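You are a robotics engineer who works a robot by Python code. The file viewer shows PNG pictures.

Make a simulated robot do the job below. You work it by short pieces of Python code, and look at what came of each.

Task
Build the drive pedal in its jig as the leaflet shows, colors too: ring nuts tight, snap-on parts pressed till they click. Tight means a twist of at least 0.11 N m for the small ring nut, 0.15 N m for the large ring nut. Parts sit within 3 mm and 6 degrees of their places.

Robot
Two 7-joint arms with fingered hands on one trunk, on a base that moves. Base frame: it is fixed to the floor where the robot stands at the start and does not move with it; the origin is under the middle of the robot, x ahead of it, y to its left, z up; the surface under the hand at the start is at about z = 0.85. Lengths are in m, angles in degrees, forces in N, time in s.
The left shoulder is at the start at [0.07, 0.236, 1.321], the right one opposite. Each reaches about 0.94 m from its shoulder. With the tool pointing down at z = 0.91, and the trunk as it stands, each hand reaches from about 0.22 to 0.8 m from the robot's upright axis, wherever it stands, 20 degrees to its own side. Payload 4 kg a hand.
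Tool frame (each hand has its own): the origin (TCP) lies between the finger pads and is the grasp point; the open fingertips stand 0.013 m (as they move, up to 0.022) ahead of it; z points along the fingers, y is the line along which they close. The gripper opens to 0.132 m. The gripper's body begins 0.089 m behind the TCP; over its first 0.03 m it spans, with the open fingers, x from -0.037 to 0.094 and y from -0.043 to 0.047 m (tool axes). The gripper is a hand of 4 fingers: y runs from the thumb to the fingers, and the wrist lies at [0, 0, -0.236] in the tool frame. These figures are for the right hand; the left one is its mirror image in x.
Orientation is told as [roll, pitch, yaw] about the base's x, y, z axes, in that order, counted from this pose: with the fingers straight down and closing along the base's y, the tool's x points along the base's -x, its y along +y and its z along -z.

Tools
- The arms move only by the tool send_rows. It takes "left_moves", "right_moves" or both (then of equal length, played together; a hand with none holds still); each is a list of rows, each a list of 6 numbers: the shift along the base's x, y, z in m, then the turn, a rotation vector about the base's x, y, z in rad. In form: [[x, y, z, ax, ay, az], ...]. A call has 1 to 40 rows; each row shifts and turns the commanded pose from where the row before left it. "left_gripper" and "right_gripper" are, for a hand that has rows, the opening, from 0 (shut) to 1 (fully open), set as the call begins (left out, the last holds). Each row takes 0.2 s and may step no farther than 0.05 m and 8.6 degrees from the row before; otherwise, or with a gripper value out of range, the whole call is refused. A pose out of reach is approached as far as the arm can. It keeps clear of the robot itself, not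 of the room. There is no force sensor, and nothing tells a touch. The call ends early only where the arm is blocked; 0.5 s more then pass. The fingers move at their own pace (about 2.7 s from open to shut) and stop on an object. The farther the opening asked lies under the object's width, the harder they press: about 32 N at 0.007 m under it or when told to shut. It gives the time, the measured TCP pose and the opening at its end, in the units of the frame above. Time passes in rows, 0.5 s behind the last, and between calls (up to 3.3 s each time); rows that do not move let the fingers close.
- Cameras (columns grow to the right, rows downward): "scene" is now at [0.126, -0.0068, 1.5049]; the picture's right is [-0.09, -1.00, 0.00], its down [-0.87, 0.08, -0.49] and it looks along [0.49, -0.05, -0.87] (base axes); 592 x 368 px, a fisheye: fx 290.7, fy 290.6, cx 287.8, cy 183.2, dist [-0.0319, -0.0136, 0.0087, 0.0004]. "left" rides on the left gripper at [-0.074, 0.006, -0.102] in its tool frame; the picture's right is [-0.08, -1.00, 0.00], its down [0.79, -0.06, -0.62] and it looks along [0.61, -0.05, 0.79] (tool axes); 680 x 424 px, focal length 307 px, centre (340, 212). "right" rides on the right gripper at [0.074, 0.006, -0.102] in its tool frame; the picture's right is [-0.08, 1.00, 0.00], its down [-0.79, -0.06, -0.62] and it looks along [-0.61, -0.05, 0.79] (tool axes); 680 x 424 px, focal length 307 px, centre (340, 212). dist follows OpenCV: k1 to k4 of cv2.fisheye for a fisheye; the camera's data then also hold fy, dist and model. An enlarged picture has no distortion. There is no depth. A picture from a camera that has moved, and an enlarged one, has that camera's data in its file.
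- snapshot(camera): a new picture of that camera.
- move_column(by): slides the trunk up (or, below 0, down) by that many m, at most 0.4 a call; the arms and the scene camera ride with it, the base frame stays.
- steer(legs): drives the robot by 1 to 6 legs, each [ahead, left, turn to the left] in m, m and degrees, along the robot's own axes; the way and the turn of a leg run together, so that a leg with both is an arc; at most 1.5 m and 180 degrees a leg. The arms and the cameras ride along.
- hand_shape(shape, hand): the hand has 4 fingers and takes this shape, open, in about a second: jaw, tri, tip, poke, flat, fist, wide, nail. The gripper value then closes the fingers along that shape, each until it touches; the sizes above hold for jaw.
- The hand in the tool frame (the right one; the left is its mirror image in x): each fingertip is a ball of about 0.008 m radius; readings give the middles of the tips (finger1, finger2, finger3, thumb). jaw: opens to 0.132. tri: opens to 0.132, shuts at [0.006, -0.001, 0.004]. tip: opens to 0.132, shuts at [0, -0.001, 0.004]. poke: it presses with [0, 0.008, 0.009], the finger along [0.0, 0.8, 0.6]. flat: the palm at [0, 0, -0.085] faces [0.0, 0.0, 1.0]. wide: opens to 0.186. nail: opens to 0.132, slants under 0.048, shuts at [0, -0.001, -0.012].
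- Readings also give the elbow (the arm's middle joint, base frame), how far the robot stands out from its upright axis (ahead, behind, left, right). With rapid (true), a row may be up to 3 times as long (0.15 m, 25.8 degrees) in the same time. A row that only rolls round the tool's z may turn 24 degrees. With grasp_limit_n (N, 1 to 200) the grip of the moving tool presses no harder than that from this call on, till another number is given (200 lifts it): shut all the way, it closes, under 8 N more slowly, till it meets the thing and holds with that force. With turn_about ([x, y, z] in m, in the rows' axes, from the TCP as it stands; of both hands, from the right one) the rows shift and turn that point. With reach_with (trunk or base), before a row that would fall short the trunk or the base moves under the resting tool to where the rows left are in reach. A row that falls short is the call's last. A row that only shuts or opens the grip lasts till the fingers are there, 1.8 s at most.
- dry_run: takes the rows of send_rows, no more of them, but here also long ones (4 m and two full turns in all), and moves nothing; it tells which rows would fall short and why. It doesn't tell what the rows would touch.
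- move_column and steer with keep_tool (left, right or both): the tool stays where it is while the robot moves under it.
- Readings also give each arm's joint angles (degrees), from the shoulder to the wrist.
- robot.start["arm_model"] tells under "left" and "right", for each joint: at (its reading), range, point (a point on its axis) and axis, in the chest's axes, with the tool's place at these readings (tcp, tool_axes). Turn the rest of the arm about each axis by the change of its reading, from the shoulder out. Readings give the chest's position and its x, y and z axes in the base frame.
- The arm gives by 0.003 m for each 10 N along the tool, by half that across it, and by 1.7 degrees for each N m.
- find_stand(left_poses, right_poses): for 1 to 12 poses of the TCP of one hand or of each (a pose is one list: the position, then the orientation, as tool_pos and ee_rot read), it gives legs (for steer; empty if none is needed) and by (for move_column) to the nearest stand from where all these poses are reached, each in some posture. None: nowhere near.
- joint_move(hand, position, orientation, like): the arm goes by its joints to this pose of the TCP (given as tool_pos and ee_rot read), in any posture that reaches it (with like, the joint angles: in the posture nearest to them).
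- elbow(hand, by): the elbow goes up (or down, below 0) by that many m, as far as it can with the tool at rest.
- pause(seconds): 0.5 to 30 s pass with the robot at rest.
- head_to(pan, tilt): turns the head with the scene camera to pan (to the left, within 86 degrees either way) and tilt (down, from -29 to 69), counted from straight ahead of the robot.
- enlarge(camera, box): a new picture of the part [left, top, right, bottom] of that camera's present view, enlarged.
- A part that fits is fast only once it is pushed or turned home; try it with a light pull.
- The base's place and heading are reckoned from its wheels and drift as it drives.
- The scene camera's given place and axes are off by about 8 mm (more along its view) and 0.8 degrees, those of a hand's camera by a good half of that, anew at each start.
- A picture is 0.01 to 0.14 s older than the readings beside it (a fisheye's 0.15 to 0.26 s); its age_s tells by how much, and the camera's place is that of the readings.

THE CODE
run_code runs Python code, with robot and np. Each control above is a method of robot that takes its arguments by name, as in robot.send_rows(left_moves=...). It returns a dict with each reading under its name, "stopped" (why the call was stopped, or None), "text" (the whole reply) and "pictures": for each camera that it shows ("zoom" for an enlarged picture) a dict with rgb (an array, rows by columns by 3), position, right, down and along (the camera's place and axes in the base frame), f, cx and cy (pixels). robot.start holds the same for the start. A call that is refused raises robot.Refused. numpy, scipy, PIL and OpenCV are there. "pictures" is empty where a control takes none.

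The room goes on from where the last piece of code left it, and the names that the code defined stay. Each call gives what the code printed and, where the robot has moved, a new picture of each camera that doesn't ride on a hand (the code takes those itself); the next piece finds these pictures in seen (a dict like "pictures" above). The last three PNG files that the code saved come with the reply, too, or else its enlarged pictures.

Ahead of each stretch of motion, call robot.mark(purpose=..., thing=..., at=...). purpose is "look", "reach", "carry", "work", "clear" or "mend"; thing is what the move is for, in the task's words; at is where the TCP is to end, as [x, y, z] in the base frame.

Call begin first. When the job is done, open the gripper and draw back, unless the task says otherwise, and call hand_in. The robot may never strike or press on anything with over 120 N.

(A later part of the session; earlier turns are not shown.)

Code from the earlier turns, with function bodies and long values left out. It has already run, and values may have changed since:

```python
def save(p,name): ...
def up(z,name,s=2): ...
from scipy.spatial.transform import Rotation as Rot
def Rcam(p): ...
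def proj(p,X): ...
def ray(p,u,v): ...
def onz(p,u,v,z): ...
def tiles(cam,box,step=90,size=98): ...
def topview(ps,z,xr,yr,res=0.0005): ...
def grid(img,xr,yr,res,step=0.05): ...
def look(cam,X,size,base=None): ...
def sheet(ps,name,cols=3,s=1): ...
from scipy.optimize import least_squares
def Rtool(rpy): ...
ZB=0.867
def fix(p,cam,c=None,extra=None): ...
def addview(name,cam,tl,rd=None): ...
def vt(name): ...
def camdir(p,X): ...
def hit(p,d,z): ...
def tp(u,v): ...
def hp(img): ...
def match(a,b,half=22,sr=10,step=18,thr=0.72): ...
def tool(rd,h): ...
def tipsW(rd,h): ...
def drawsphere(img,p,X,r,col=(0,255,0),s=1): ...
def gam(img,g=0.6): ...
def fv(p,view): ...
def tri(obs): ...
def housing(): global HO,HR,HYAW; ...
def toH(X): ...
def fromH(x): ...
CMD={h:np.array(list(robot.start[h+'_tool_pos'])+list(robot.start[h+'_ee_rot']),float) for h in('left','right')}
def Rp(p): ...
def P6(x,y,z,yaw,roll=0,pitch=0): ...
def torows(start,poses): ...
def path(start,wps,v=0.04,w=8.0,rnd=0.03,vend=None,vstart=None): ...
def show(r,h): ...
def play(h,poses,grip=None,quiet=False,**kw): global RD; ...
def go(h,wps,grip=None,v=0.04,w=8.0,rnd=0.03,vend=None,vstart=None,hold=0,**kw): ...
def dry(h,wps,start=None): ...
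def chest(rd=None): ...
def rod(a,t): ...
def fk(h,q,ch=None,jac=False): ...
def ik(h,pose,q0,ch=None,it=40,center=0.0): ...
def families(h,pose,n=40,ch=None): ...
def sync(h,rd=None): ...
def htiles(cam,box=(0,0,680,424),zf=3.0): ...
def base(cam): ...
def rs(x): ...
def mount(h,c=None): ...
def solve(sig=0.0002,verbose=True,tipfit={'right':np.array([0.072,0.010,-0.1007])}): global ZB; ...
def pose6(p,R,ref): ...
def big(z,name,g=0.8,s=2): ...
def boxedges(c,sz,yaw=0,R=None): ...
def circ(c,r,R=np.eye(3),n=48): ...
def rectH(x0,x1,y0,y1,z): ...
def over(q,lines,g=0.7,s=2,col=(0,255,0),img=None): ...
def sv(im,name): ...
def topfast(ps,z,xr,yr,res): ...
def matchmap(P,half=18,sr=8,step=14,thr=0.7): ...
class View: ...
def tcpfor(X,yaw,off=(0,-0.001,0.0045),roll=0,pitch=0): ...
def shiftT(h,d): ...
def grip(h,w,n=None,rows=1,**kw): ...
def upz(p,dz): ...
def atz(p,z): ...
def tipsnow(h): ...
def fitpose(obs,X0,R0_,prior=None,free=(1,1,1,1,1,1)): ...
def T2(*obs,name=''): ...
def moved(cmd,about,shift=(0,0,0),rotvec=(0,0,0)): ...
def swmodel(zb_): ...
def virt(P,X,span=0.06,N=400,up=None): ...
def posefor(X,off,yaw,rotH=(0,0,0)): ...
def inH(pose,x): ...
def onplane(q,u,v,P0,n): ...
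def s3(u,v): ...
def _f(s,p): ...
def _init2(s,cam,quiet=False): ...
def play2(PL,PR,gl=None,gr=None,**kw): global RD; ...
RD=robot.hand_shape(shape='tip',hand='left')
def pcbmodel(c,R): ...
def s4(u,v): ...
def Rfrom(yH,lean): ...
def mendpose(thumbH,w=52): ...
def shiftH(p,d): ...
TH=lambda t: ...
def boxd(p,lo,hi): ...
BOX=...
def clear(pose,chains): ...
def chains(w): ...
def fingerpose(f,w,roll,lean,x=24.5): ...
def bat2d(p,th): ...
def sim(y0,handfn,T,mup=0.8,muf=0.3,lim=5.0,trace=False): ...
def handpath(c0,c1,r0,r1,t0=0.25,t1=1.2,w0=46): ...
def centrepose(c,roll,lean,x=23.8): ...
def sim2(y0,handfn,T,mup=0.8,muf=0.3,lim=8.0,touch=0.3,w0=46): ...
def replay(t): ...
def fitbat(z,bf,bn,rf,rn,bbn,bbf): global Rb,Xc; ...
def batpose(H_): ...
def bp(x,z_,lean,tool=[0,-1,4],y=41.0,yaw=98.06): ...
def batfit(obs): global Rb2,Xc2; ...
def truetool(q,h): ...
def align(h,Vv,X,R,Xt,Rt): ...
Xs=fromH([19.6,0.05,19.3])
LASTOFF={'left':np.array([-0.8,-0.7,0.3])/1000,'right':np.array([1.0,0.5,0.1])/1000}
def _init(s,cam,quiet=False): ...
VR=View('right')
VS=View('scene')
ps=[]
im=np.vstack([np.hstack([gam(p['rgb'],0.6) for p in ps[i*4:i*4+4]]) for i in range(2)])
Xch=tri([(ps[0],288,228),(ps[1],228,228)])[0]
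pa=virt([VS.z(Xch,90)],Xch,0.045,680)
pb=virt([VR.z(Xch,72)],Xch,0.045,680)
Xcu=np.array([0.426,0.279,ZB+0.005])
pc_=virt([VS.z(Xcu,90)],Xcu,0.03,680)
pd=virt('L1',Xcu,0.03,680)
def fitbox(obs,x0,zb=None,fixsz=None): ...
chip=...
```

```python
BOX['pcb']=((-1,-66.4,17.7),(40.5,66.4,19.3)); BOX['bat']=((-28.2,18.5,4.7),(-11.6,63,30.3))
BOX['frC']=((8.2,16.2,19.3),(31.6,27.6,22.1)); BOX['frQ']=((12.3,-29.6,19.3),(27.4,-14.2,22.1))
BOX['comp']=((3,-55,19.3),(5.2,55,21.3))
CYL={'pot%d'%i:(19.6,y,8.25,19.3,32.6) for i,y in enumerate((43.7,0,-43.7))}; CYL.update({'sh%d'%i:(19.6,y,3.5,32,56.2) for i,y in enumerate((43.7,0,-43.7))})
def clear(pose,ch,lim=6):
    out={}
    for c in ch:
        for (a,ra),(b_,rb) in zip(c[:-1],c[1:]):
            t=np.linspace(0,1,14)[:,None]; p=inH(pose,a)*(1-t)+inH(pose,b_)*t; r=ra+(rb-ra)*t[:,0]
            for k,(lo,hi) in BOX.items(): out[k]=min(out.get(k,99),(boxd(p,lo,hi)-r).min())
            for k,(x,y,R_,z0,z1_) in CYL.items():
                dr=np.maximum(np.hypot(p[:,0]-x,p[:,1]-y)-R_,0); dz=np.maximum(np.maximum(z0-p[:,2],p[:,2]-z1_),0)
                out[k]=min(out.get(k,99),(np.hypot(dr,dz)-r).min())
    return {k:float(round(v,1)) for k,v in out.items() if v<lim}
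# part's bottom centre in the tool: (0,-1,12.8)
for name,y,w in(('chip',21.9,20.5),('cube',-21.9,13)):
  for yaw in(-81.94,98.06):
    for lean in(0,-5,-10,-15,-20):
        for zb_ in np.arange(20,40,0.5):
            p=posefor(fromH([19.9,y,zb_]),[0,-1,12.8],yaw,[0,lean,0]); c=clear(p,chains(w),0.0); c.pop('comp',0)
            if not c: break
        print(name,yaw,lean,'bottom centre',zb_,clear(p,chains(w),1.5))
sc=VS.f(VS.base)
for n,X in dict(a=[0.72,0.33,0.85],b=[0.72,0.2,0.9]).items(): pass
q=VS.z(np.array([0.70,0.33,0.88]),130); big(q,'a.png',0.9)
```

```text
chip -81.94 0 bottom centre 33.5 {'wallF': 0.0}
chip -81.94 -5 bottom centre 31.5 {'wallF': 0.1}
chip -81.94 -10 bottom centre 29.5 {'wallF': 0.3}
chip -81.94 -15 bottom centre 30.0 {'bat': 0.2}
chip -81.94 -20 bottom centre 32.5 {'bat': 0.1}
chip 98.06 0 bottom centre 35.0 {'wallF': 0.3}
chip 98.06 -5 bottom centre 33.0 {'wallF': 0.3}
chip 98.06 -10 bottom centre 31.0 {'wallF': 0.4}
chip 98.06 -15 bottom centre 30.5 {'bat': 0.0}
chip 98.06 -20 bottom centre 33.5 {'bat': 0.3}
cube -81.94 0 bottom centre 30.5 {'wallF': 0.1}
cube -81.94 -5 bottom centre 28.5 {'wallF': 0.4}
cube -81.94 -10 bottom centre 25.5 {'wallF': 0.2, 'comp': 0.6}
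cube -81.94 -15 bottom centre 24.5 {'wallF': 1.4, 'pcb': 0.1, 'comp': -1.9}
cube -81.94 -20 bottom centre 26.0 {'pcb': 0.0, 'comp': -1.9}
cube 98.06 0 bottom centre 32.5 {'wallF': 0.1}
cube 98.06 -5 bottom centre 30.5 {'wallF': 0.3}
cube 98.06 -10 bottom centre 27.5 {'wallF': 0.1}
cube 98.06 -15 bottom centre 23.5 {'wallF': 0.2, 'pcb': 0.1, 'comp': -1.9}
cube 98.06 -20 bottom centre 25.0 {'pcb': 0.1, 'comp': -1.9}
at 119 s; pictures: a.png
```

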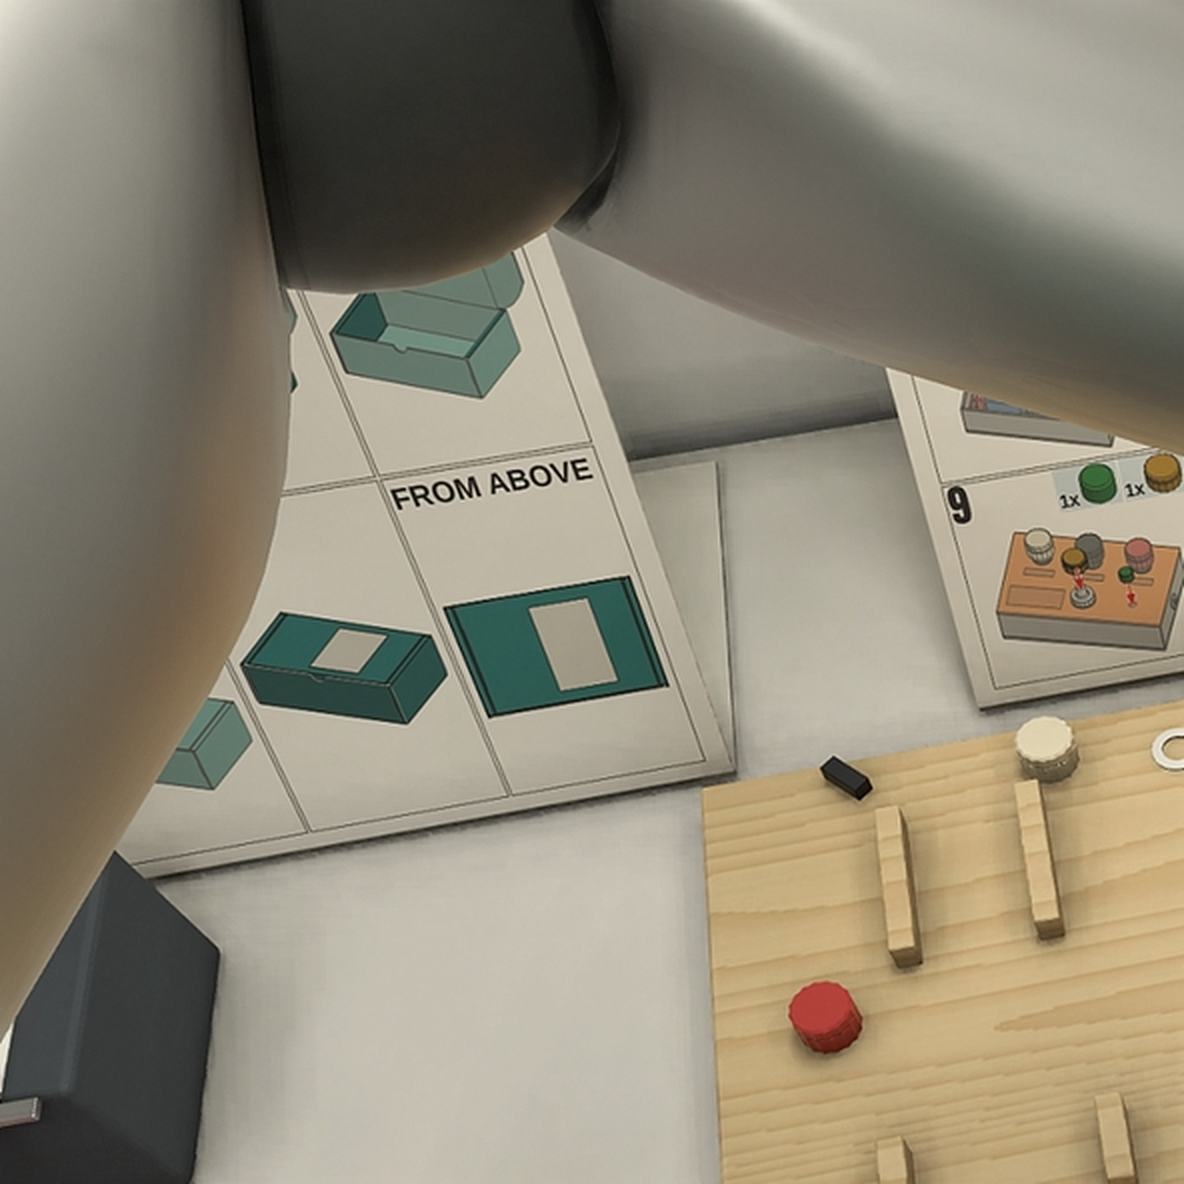

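```python
print('leaflet corners',onz(q,735/2,772/2,0.853),onz(q,983/2,710/2,0.853),'foot',onz(q,717/2,462/2,0.853),'board corner',onz(q,704/2,788/2,ZB))
for name,y,w,xs in(('chip',21.9,20.5,(19.9,18,16,15,14,13)),('cube',-21.9,13,(19.9,18.5,17,16))):
  for yaw in(-81.94,98.06):
    for lean in(5,2.5,0,-2.5,-5,-10,-12.5):
      row=[]
      for x in xs:
        for zb_ in np.arange(21,40,0.5):
            p=posefor(fromH([x,y,zb_]),[0,-1,12.8],yaw,[0,lean,0]); c=clear(p,chains(w),0.0); c.pop('comp',0)
            if not c: break
        row.append(float(zb_))
      print(name,yaw,lean,row)
```

```text
leaflet corners [0.6678 0.3202 0.853 ] [0.6921 0.2166 0.853 ] foot [0.8546 0.3461 0.853 ] board corner [0.6462 0.3249 0.8702]
chip -81.94 5 [35.5, 34.5, 33.0, 32.0, 31.5, 30.5]
chip -81.94 2.5 [34.5, 33.5, 32.0, 31.0, 30.0, 29.0]
chip -81.94 0 [33.5, 32.5, 30.5, 29.5, 29.0, 30.0]
chip -81.94 -2.5 [32.5, 31.0, 29.0, 29.5, 30.5, 31.0]
chip -81.94 -5 [31.5, 30.0, 29.5, 30.5, 31.5, 32.0]
chip -81.94 -10 [29.5, 29.5, 32.0, 33.0, 33.5, 34.0]
chip -81.94 -12.5 [28.5, 31.0, 33.0, 34.0, 34.5, 35.0]
chip 98.06 5 [37.0, 36.0, 35.0, 34.0, 32.5, 31.0]
chip 98.06 2.5 [36.0, 35.0, 33.5, 32.5, 31.0, 29.0]
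chip 98.06 0 [35.0, 34.0, 32.5, 31.0, 29.5, 28.0]
chip 98.06 -2.5 [34.0, 33.0, 31.0, 29.5, 28.5, 29.5]
chip 98.06 -5 [33.0, 32.0, 30.0, 29.0, 29.5, 30.5]
chip 98.06 -10 [31.0, 29.5, 30.5, 31.0, 32.0, 32.5]
chip 98.06 -12.5 [29.5, 30.5, 31.5, 32.5, 33.0, 33.5]
cube -81.94 5 [33.0, 32.0, 30.5, 30.0]
cube -81.94 2.5 [32.0, 30.5, 29.5, 28.5]
cube -81.94 0 [30.5, 29.5, 28.0, 27.0]
cube -81.94 -2.5 [29.5, 28.0, 26.5, 25.5]
cube -81.94 -5 [28.5, 26.5, 25.0, 24.0]
cube -81.94 -10 [25.5, 23.5, 23.0, 23.0]
cube -81.94 -12.5 [24.0, 24.0, 24.0, 24.0]
cube 98.06 5 [34.5, 33.0, 31.0, 29.5]
cube 98.06 2.5 [33.5, 32.0, 29.5, 28.0]
cube 98.06 0 [32.5, 31.0, 28.0, 26.5]
cube 98.06 -2.5 [31.5, 29.5, 26.5, 24.5]
cube 98.06 -5 [30.5, 27.5, 24.5, 22.0]
cube 98.06 -10 [27.5, 23.5, 22.0, 22.0]
cube 98.06 -12.5 [25.5, 23.0, 23.0, 23.0]
at 119 s; pictures: none, as the robot has not moved
```

```python
print('leaflet edge',onplane(q,548,232,np.array([0.6678,0.3202,0.853]),HR[:,1]),onplane(q,888,372,np.array([0.6921,0.2166,0.853]),HR[:,1]))
def Rz(a): return Rot.from_euler('z',a,degrees=True).as_matrix()
def poseT(X,off,yaw,pitch=0,roll=0):
    """tool point off (mm) at X; yaw, then turns about the tool's own y (pitch) and x (roll)"""
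    R=Rtool([0,0,yaw])@Rot.from_euler('yx',[pitch,roll],degrees=True).as_matrix()
    return pose6(np.array(X)-R@np.array(off)/1000,R,[0,0,0,0,0,yaw])
ud=Rz(chip[2])[:,0]; Xg=np.array([chip[0],chip[1],ZB+0.0088])-ud*0.00675
pick=poseT(Xg,[0,-1,4],chip[2],-14); print(pick,'tool z',Rtool(pick[3:])[:,2],'ud',ud)
for s_ in(7.5,8,8.5):
  for ph in(4,7):
    c,s=np.cos(np.radians(ph)),np.sin(np.radians(ph))
    P=np.array([9.7-s_*c+3*c+8.8*s,21.9,22.3+s_*s-3*s+8.8*c])
    pl=poseT(fromH(P),[0,-1,4],HYAW,-14+ph); print(s_,ph,P.round(1),clear(pl,chains(7.5),1.5),clear(pl,chains(10.5),1.5))
hov=upz(pick,0.035)
r=dry('left',[upz(CMD['left'],0.06),upz(pick,0.07),pick])
r=dry('left',[upz(CMD['left'],0.06),upz(pl,0.03),pl])
pr=posefor(fromH([19.9,-21.9,24]),[0,-1,12.8],-81.94,[0,-12.5,0])
r=dry('left',[upz(CMD['left'],0.06),upz(pr,0.03),pr])
```

```text
leaflet edge [0.7733 0.3351 1.0367] [0.751  0.2249 0.9839]
[  0.6368   0.2606   0.8828   0.     -14.      48.9165] tool z [ 0.159   0.1823 -0.9703] ud [0.6572 0.7538 0.    ]
7.5 4 [ 5.8 21.9 31.4] {'comp': 0.6, 'pot0': -0.9, 'pot1': -1.7} {'comp': 0.6, 'pot0': -1.4, 'pot1': -2.3}
7.5 7 [ 6.3 21.9 31.6] {'comp': 0.8, 'pot0': -1.4, 'pot1': -2.2, 'sh1': 1.3} {'comp': 0.8, 'pot0': -1.9, 'pot1': -2.8, 'sh1': 1.2}
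8 4 [ 5.3 21.9 31.4] {'comp': 0.6, 'pot0': -0.5, 'pot1': -1.2} {'comp': 0.6, 'pot0': -0.9, 'pot1': -1.8}
8 7 [ 5.8 21.9 31.6] {'comp': 0.9, 'pot0': -1.0, 'pot1': -1.7} {'comp': 0.9, 'pot0': -1.4, 'pot1': -2.3}
8.5 4 [ 4.8 21.9 31.5] {'comp': 0.7, 'pot0': -0.0, 'pot1': -0.8} {'comp': 0.7, 'pot0': -0.4, 'pot1': -1.3}
8.5 7 [ 5.3 21.9 31.7] {'comp': 0.9, 'pot0': -0.5, 'pot1': -1.3} {'comp': 0.9, 'pot0': -0.9, 'pot1': -1.8}
every row is in reach
left fingertips at the last pose, as now bent (base frame): [[0.592, 0.329, 0.885], [0.628, 0.268, 0.878], [0.562, 0.296, 0.873], [0.642, 0.255, 0.881]]
every row is in reach
left fingertips at the last pose, as now bent (base frame): [[0.436, 0.067, 0.905], [0.423, -0.003, 0.901], [0.391, 0.061, 0.899], [0.425, -0.021, 0.904]]
every row is in reach
left fingertips at the last pose, as now bent (base frame): [[0.523, -0.068, 0.92], [0.454, -0.054, 0.904], [0.516, -0.022, 0.92], [0.436, -0.057, 0.903]]
at 119 s; pictures: scene
```

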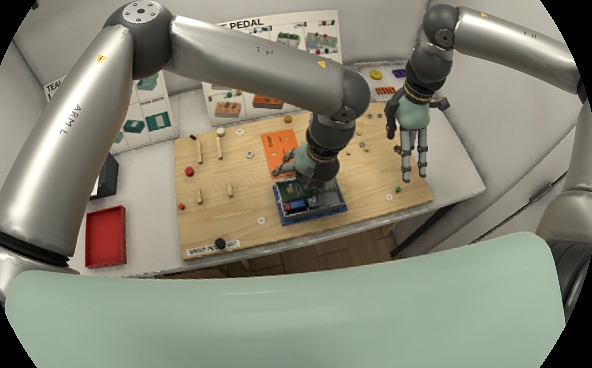

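```python
c0=CMD['left'].copy()
Xg=np.array([chip[0],chip[1],ZB+0.0088])-ud*0.0073
pick=poseT(Xg,[0,-1,4],chip[2],-10)
robot.mark(purpose='clear',thing='circuit board',at=[float(x) for x in upz(c0,0.05)[:3]])
play('left',[upz(c0,0.005),upz(c0,0.009)],quiet=True)
grip('left',0.0135,200)
c1=CMD['left'].copy()
robot.mark(purpose='reach',thing='black chip',at=[float(x) for x in pick[:3]])
hov=upz(pick,0.014)
go('left',[upz(c1,0.05),atz(pick,0.955),hov],v=0.04,rnd=0.025,vstart=0.01,vend=0.008)
VL=View('left'); VR=View('right')
def boxw(b,zb=None): 
    zb=ZB if zb is None else zb
    return boxedges(np.array([b[0],b[1],zb+b[5]/2000]),np.array(b[3:6])/1000,b[2])
za=VL.z(np.array([chip[0],chip[1],ZB+0.005]),100); sv(over(za,boxw(chip),g=0.5),'a.png')
zb=VR.z(Xs+HR@np.array([0,0,10])/1000,105); sv(over(zb,pcbmodel(Xs,HR)),'b.png')
```

```text
left t=121.8 [ 0.4423 -0.0339  0.9165] [  7.2  -1.9 -36.7] off mm [-0.6 -0.5  0.9] deg [ 0.2 -0.3  0.2] w 0.013 stop None
  tips [-0.0002, 0.0148, 0.0039] [-0.0006, -0.0157, 0.0034]
left t=125.5 [0.6358 0.2606 0.8957] [  0. -10.  49.] off mm [-0.8  0.2 -1.2] deg [0.  0.  0.1] w 0.0127 stop None
view left n=148 med 0.11 | true-cmd mm [-1.46 -2.78 -0.59] deg [-0.05  0.15  0.19]
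view right n=1010 med 0.10 | true-cmd mm [0.68 1.36 0.12] deg [ 0.11 -0.26  0.08]
at 125 s; pictures: scene, a.png, b.png
```

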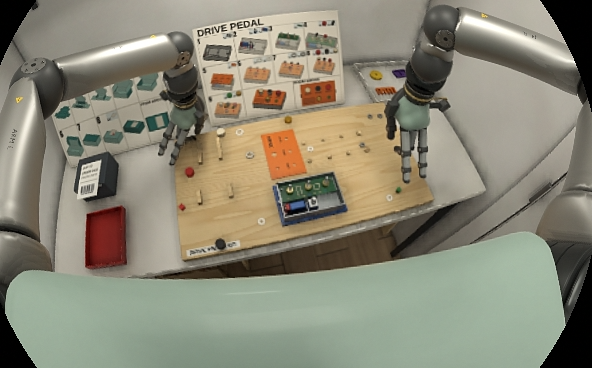

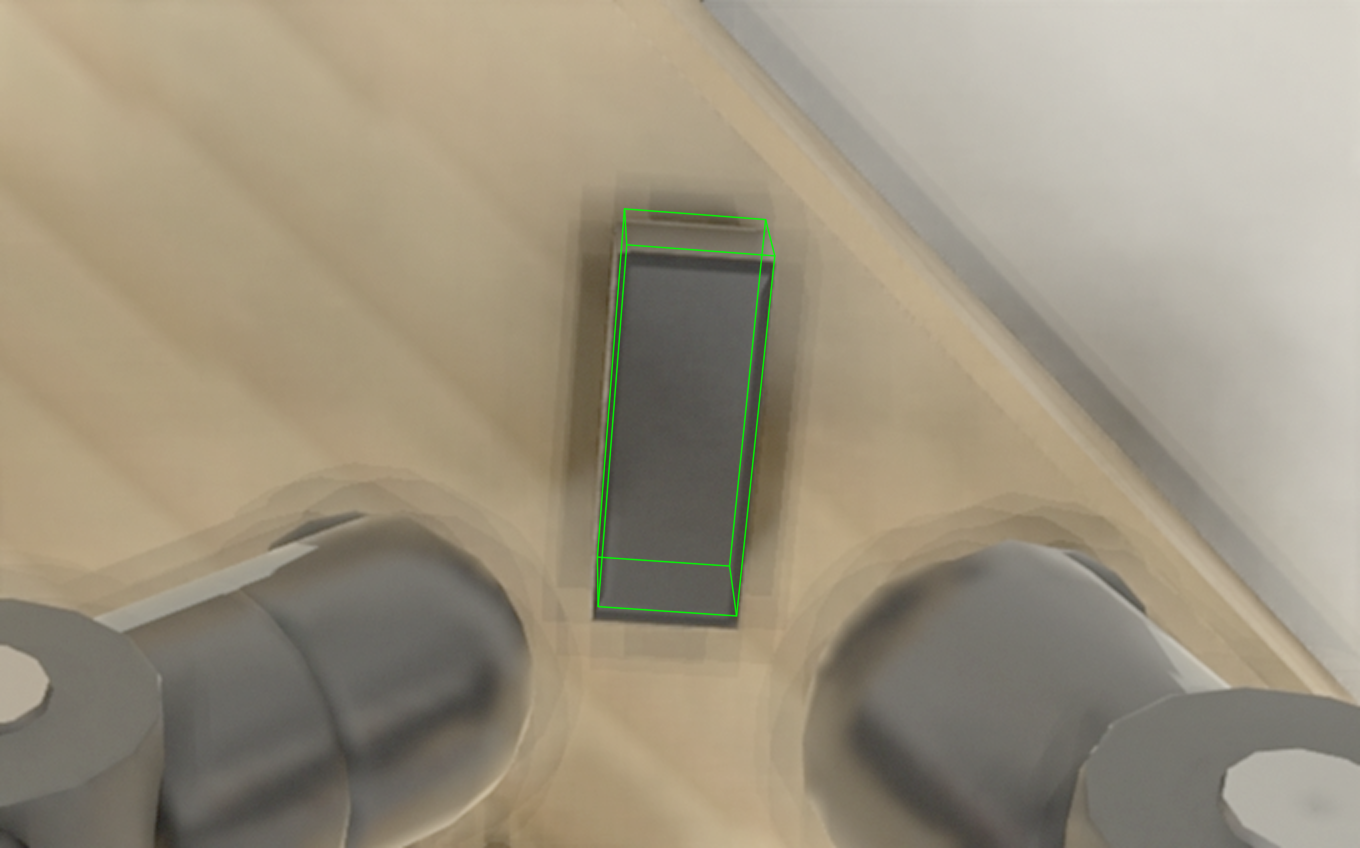

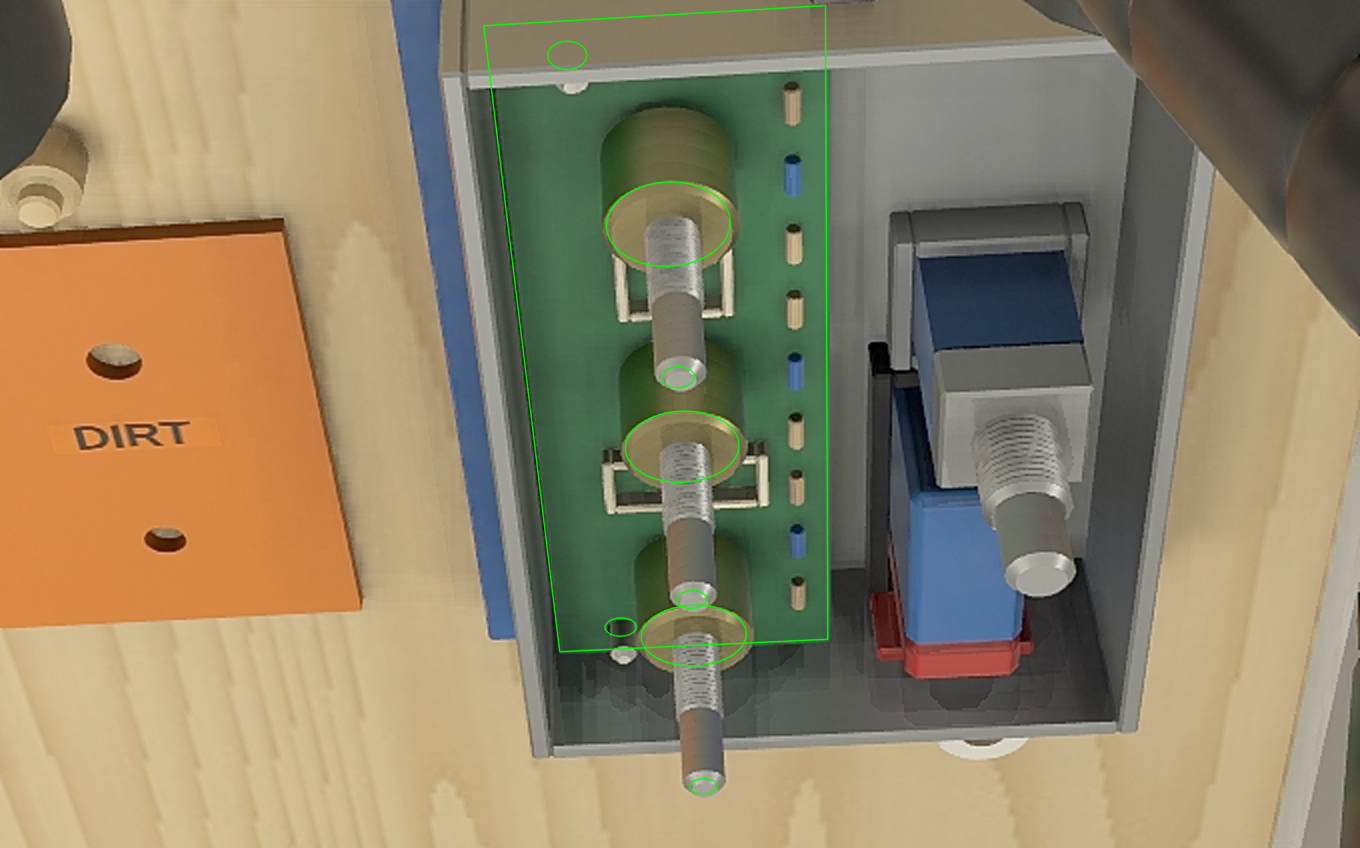

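```python
ch2=fitbox([(za,619/2,250/2,(1,1,1)),(za,777/2,259/2,(1,-1,1)),(za,738/2,629/2,(-1,-1,1)),(za,593/2,620/2,(-1,1,1))],chip[:3],fixsz=(19.7,7.7,7.3))
chip[:3]=ch2; ud=Rz(chip[2])[:,0]
Xg=np.array([chip[0],chip[1],ZB+0.0088])-ud*0.0072
pick=poseT(Xg,[0,-1,4],chip[2],-10); pick[:3]-=VL.off[:3]
robot.mark(purpose='reach',thing='black chip',at=[float(x) for x in pick[:3]])
play('left',[upz(pick,0.009),upz(pick,0.003),pick],quiet=True)
VL=View('left'); print(VL.toT(Xg))
za=VL.z(np.array([chip[0],chip[1],ZB+0.005]),100); sv(over(za,boxw(chip),g=0.5),'a.png')
d=VL.toT(Xg)-[0,-1,4]
if abs(d[0])<0.7 and abs(d[1])<0.9 and abs(d[2])<0.8:
    grip('left',0.0,6)
    VL=View('left'); za=VL.z(np.array([chip[0],chip[1],ZB+0.005]),100); sv(over(za,boxw(chip),g=0.5),'b.png')
```

```text
[ 0.6422  0.2654 49.1972] res [ 0.13  0.15 -0.18  0.23 -0.06 -0.21  0.11 -0.2 ]
view left n=1 med 1000.00 | true-cmd mm [-0.8  -0.7   0.28] deg [-0.02  0.01 -0.08]
[ 2.1232 -1.8589  4.5119]
at 127 s; pictures: scene, a.png
```

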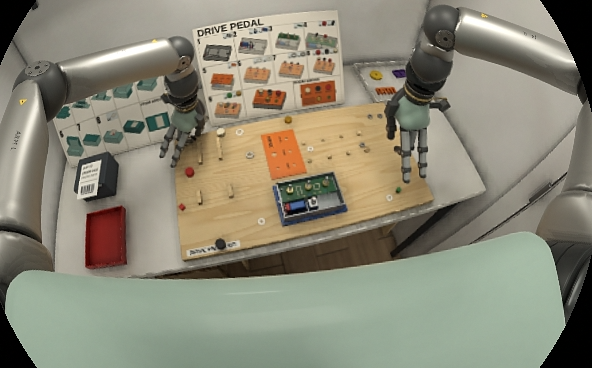

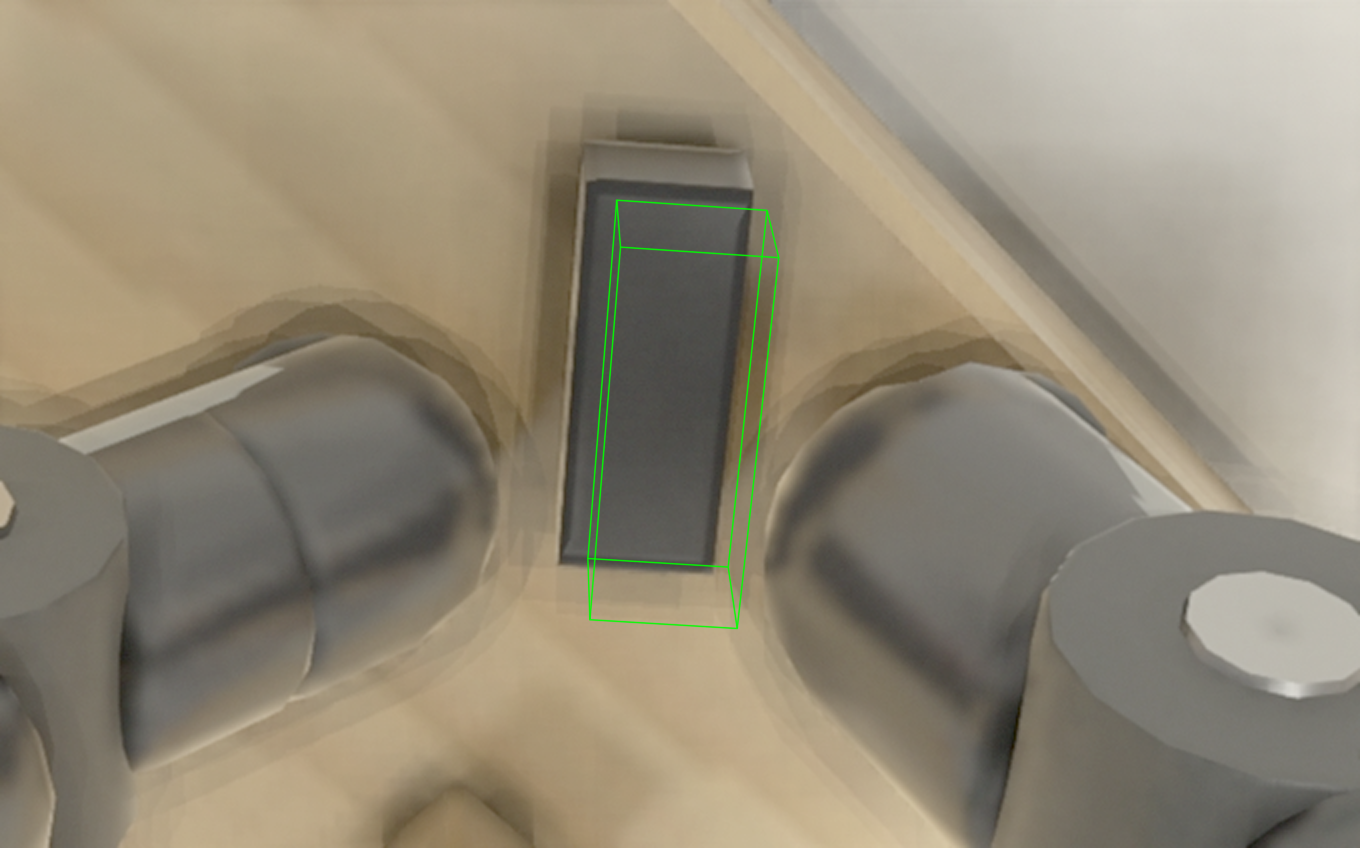

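```python
def VV(h,quiet=False):
    v=View(h,quiet)
    if v.n>30 and v.med<0.0002 and abs(v.off[2])<0.002: LASTOFF[h]=v.off[:3].copy()
    return v
LASTOFF['left']=np.array([-1.46,-2.78,-0.59])/1000
VL=VV('left'); print(VL.toT(Xg))
za=VL.z(np.array([chip[0],chip[1],ZB+0.005]),100); sv(over(za,boxw(chip),g=0.5),'a.png')
```

```text
view left n=119 med 0.11 | true-cmd mm [-1.26 -3.68  1.94] deg [-0.11  0.02 -0.09]
[-0.1097 -0.2423  6.5894]
at 127 s; pictures: a.png
```

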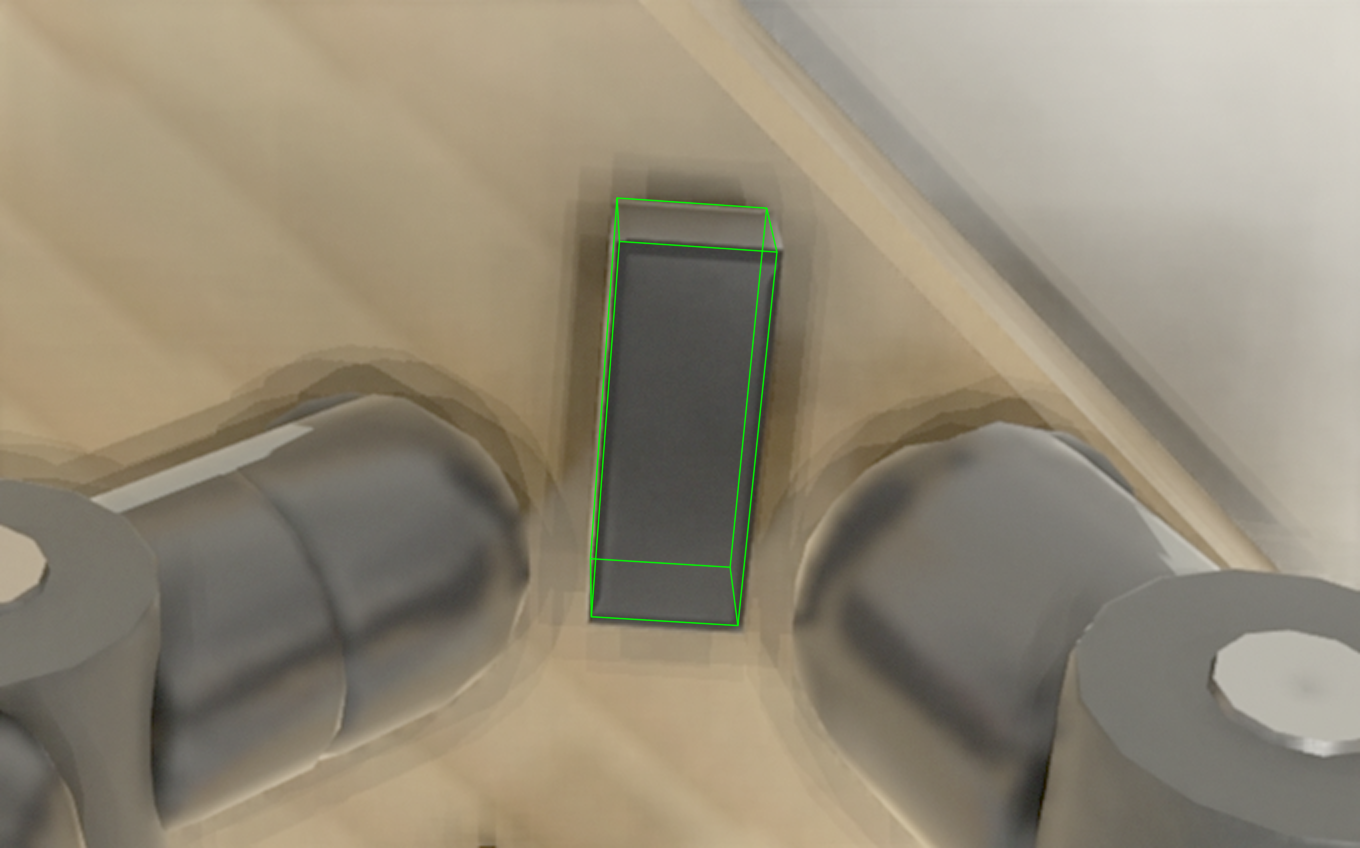

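```python
show(RD,'left'); print(RD['left_fingertips'])
VR=View('right')
z=VR.z(np.array([chip[0],chip[1],ZB+0.008]),72); z=virt([z],Xg,0.06,680,up=[0,0,1]); im=gam(z['rgb'],0.6)
im=over(z,boxw(chip),s=1,img=np.ascontiguousarray(im))
ft=np.array(RD['left_fingertips'])*1000
drawsphere(im,z,VL.fromT(ft[1]),0.008,s=1); drawsphere(im,z,VL.fromT(ft[3]),0.0093,s=1)
VS=View('scene'); z2=virt([VS.z(Xg,90)],Xg,0.06,680); im2=over(z2,boxw(chip),s=1,g=0.6)
drawsphere(im2,z2,VL.fromT(ft[1]),0.008,s=1); drawsphere(im2,z2,VL.fromT(ft[3]),0.0093,s=1)
sv(np.hstack([im,im2]),'a.png')
```

```text
left t=126.5 [0.6361 0.2636 0.885 ] [  0.  -10.1  49. ] off mm [-1.7  0.7  1.5] deg [ 0.  -0.1 -0.2] w 0.0128 stop None
[[-0.0231, 0.1031, -0.0123], [-0.0002, 0.0148, 0.0039], [0.0228, 0.1023, -0.0118], [0.0, -0.0143, 0.0025]]
view right n=1012 med 0.10 | true-cmd mm [0.05 0.99 0.31] deg [ 0.07 -0.27  0.08]
view scene n=1694 med 0.13
at 127 s; pictures: a.png
```

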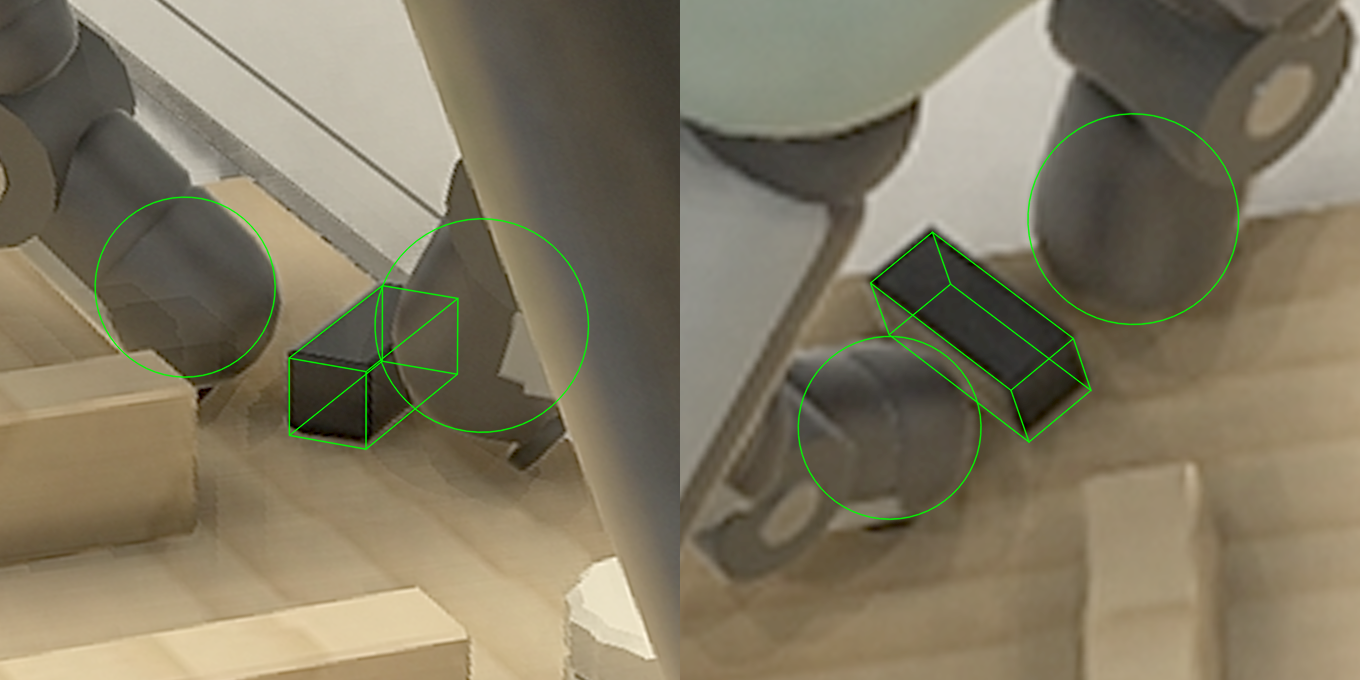

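```python
c0=CMD['left'].copy(); t=c0.copy(); t[:3]+=ud*0.0003+[0,0,0.0021]
robot.mark(purpose='reach',thing='black chip',at=[float(x) for x in t[:3]])
play('left',[t],quiet=True)
grip('left',0.0,6)
LASTOFF['left']=np.array([-1.4,-3.0,-0.3])/1000
VL=VV('left'); za=VL.z(np.array([chip[0],chip[1],ZB+0.005]),100); sv(over(za,boxw(chip),g=0.5),'a.png')
```

```text
left t=128.2 [0.6364 0.2641 0.8855] [  0. -10.  49.] off mm [-1.6  1.  -0.1] deg [ 0.   0.  -0.2] w 0.0015 stop None
  tips [0.0004, 0.0082, 0.0057] [0.0008, -0.0102, 0.0033]
view left n=103 med 0.11 | true-cmd mm [-1.16 -3.42  0.18] deg [-0.03  0.08 -0.16]
at 128 s; pictures: scene, a.png
```

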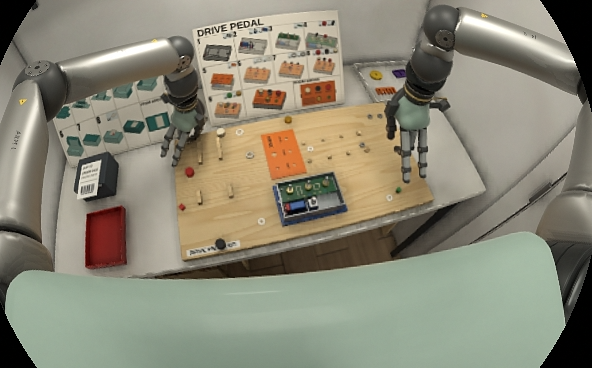

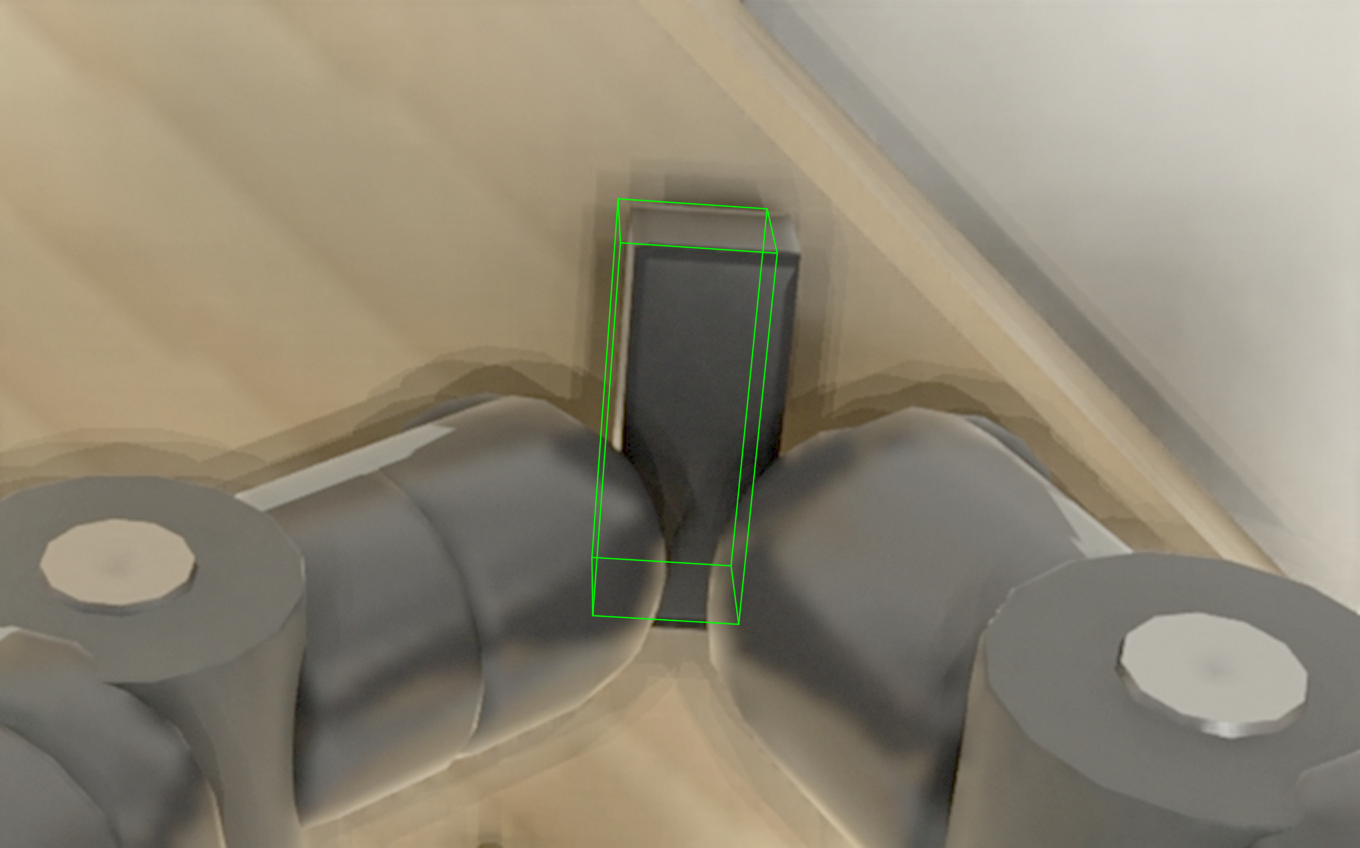

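```python
c0=CMD['left'].copy()
chT=VL.toT(np.array([chip[0],chip[1],ZB+0.00365]))+[0.2,-0.9,0]; chR=VL.R.T@Rz(chip[2])
robot.mark(purpose='carry',thing='black chip',at=[float(x) for x in fromH([5,21.9,36])])
play('left',[upz(c0,0.003),upz(c0,0.009),upz(c0,0.02)])
VL=VV('left'); 
def chipw(v): return boxedges(v.fromT(chT),np.array([19.7,7.7,7.3])/1000,R=v.R@chR)
za=VL.z(VL.fromT(chT),100); sv(over(za,chipw(VL),g=0.5),'a.png')
VR=View('right'); z=virt([VR.z(VL.fromT(chT),72)],VL.fromT(chT),0.05,800,up=[0,0,1]); sv(over(z,chipw(VL),s=1,g=0.6),'b.png')
```

```text
left t=129.3 [0.6369 0.2634 0.905 ] [  0. -10.  49.] off mm [-1.1  0.3 -0.6] deg [ 0.   0.  -0.2] w 0.0002 stop None
view left n=145 med 0.13 | true-cmd mm [-0.91 -3.07  0.3 ] deg [-0.09  0.1  -0.13]
view right n=1008 med 0.10 | true-cmd mm [0.48 1.21 0.15] deg [ 0.11 -0.26  0.08]
at 129 s; pictures: scene, a.png, b.png
```

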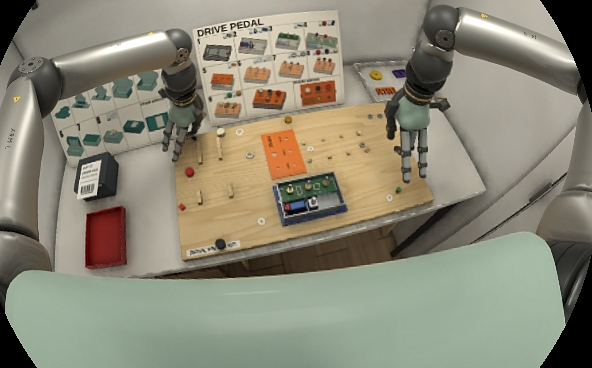

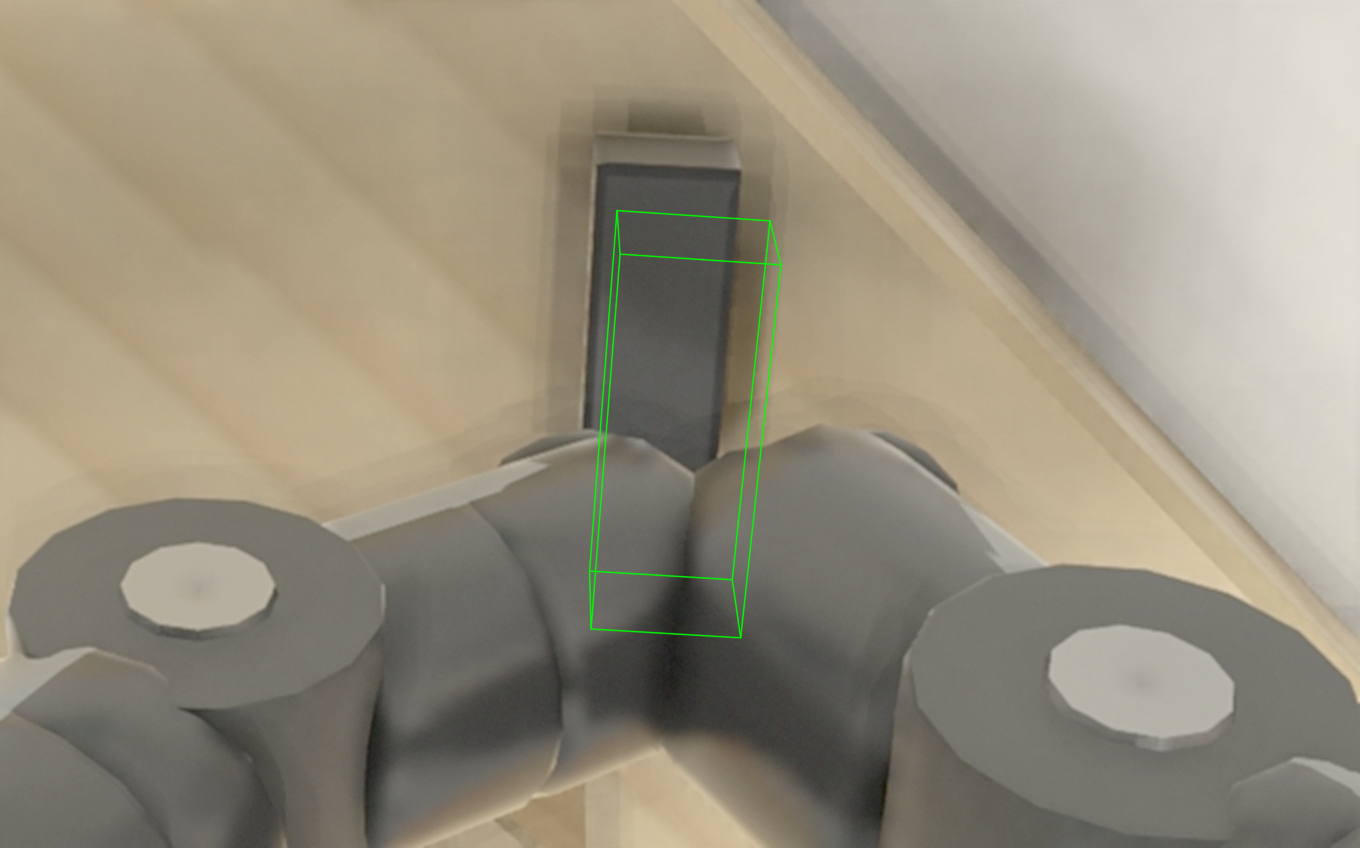

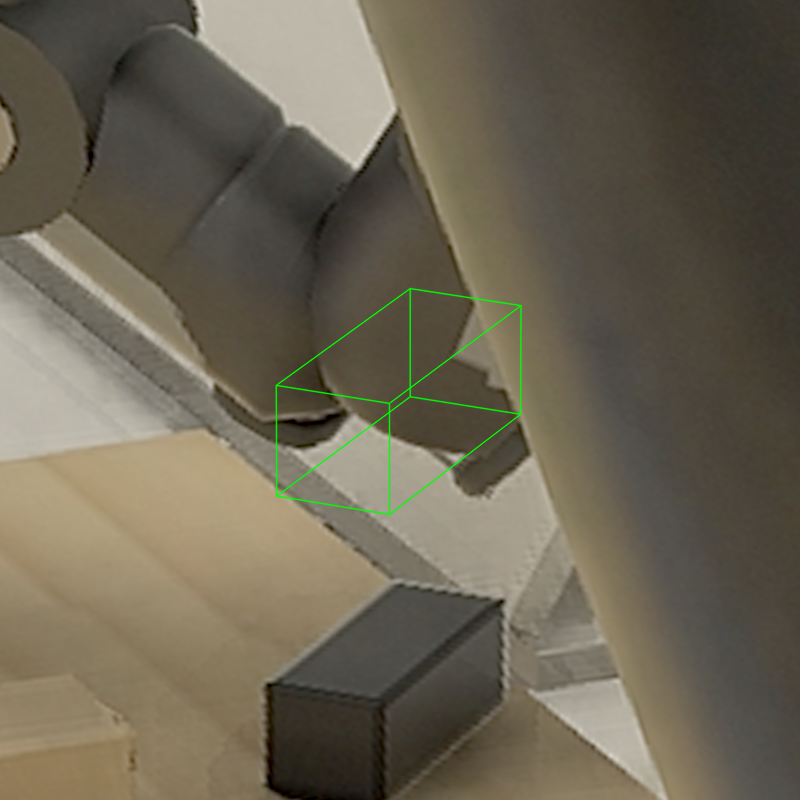

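```python
t=P6(0.615,0.262,0.925,chip[2])
robot.mark(purpose='mend',thing='black chip',at=[float(x) for x in t[:3]])
go('left',[t],v=0.02,quiet=True)
RD=robot.hand_shape(shape='nail',hand='left'); print(RD['text'][:1500])
```

```text
time: 131.2
left_tool_pos: [0.6143, 0.2616, 0.9252]
left_ee_rot: [0.1, -0.3, 49.1]
left_grip_width: 0.131
left_shape: nail
left_fingertips: [[-0.0234, 0.1, -0.0095], [-0.0002, 0.0696, 0.0078], [0.0234, 0.0982, -0.0074], [0.0002, -0.0678, 0.0078]]
left_joint angles: [95.3, 27.6, -115.7, 77.9, -68.1, 8.9, -79.9]
left_elbow: [0.3979, 0.4256, 1.3361]
right_tool_pos: [0.4796, -0.2292, 1.0103]
right_ee_rot: [0.1, -0.2, 98.2]
right_grip_width: 0.0205
right_shape: tip
right_fingertips: [[0.0231, 0.0982, -0.009], [-0.0008, 0.0171, 0.0048], [-0.0228, 0.1021, -0.0124], [-0.0003, -0.0185, 0.0035]]
right_joint angles: [114.2, 51.8, -121.6, 115.8, -72.5, 8.1, -36.9]
right_elbow: [0.2978, -0.4368, 1.405]
trunk travel left (down, up): [-0.8, 0.14]
robot x, y, heading: [0.0065, 0.056, 0.1]
stands out: [0.675, 0.288, 0.454, 0.573]
chest position: [0.0118, 0.054, 1.3225]
chest axes: [[1.0, 0.0, -0.004], [0.0, 1.0, 0.0005], [0.004, -0.0005, 1.0]]
head pan, tilt: [-5.4, 60.5]
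at 131 s; pictures: scene
```

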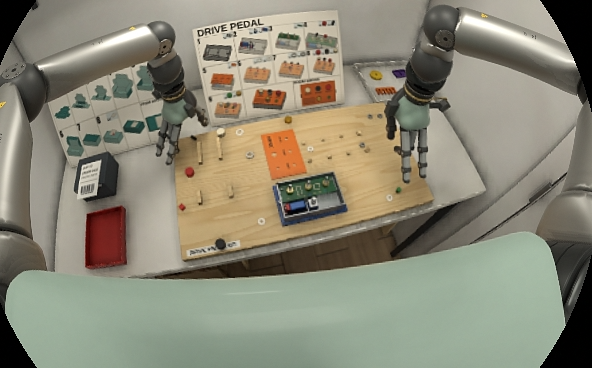

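```python
t=P6(0.6385,0.2645,0.893,chip[2])
robot.mark(purpose='mend',thing='black chip',at=[float(x) for x in t[:3]])
c0=CMD['left'].copy()
ps=[c0*(1-a)+atz(t,0.918)*a for a in np.linspace(0,1,8)[1:]**2]+[atz(t,z_) for z_ in(0.911,0.904,0.898,0.893)]
play('left',ps,grip=0.0175); print(RD['left_fingertips'])
VL=VV('left'); VR=View('right'); VS=View('scene')
X=VL.fromT([0,-1,-10])
za=VL.z(X,150); big(za,'a.png',0.55)
z=virt([VR.z(X,72)],X,0.08,800,up=[0,0,1]); z2=virt([VS.z(X,90)],X,0.08,800)
sv(np.hstack([gam(z['rgb'],0.55),gam(z2['rgb'],0.55)]),'b.png')
```

```text
left t=136.1 [0.6368 0.264  0.8935] [ 0.1 -0.3 49.1] off mm [-1.7 -0.5  0.5] deg [ 0.1 -0.3 -0.1] w 0.0167 stop None
[[-0.0233, 0.0995, -0.0088], [0.0001, 0.0163, -0.0113], [0.0231, 0.1016, -0.0113], [-0.0005, -0.0175, -0.0122]]
view left n=284 med 0.10 | true-cmd mm [-1.57 -4.01  0.26] deg [ 0.11 -0.11 -0.16]
view right n=1044 med 0.10 | true-cmd mm [0.73 1.25 0.02] deg [ 0.12 -0.26  0.07]
view scene n=1685 med 0.14
at 136 s; pictures: scene, a.png, b.png
```

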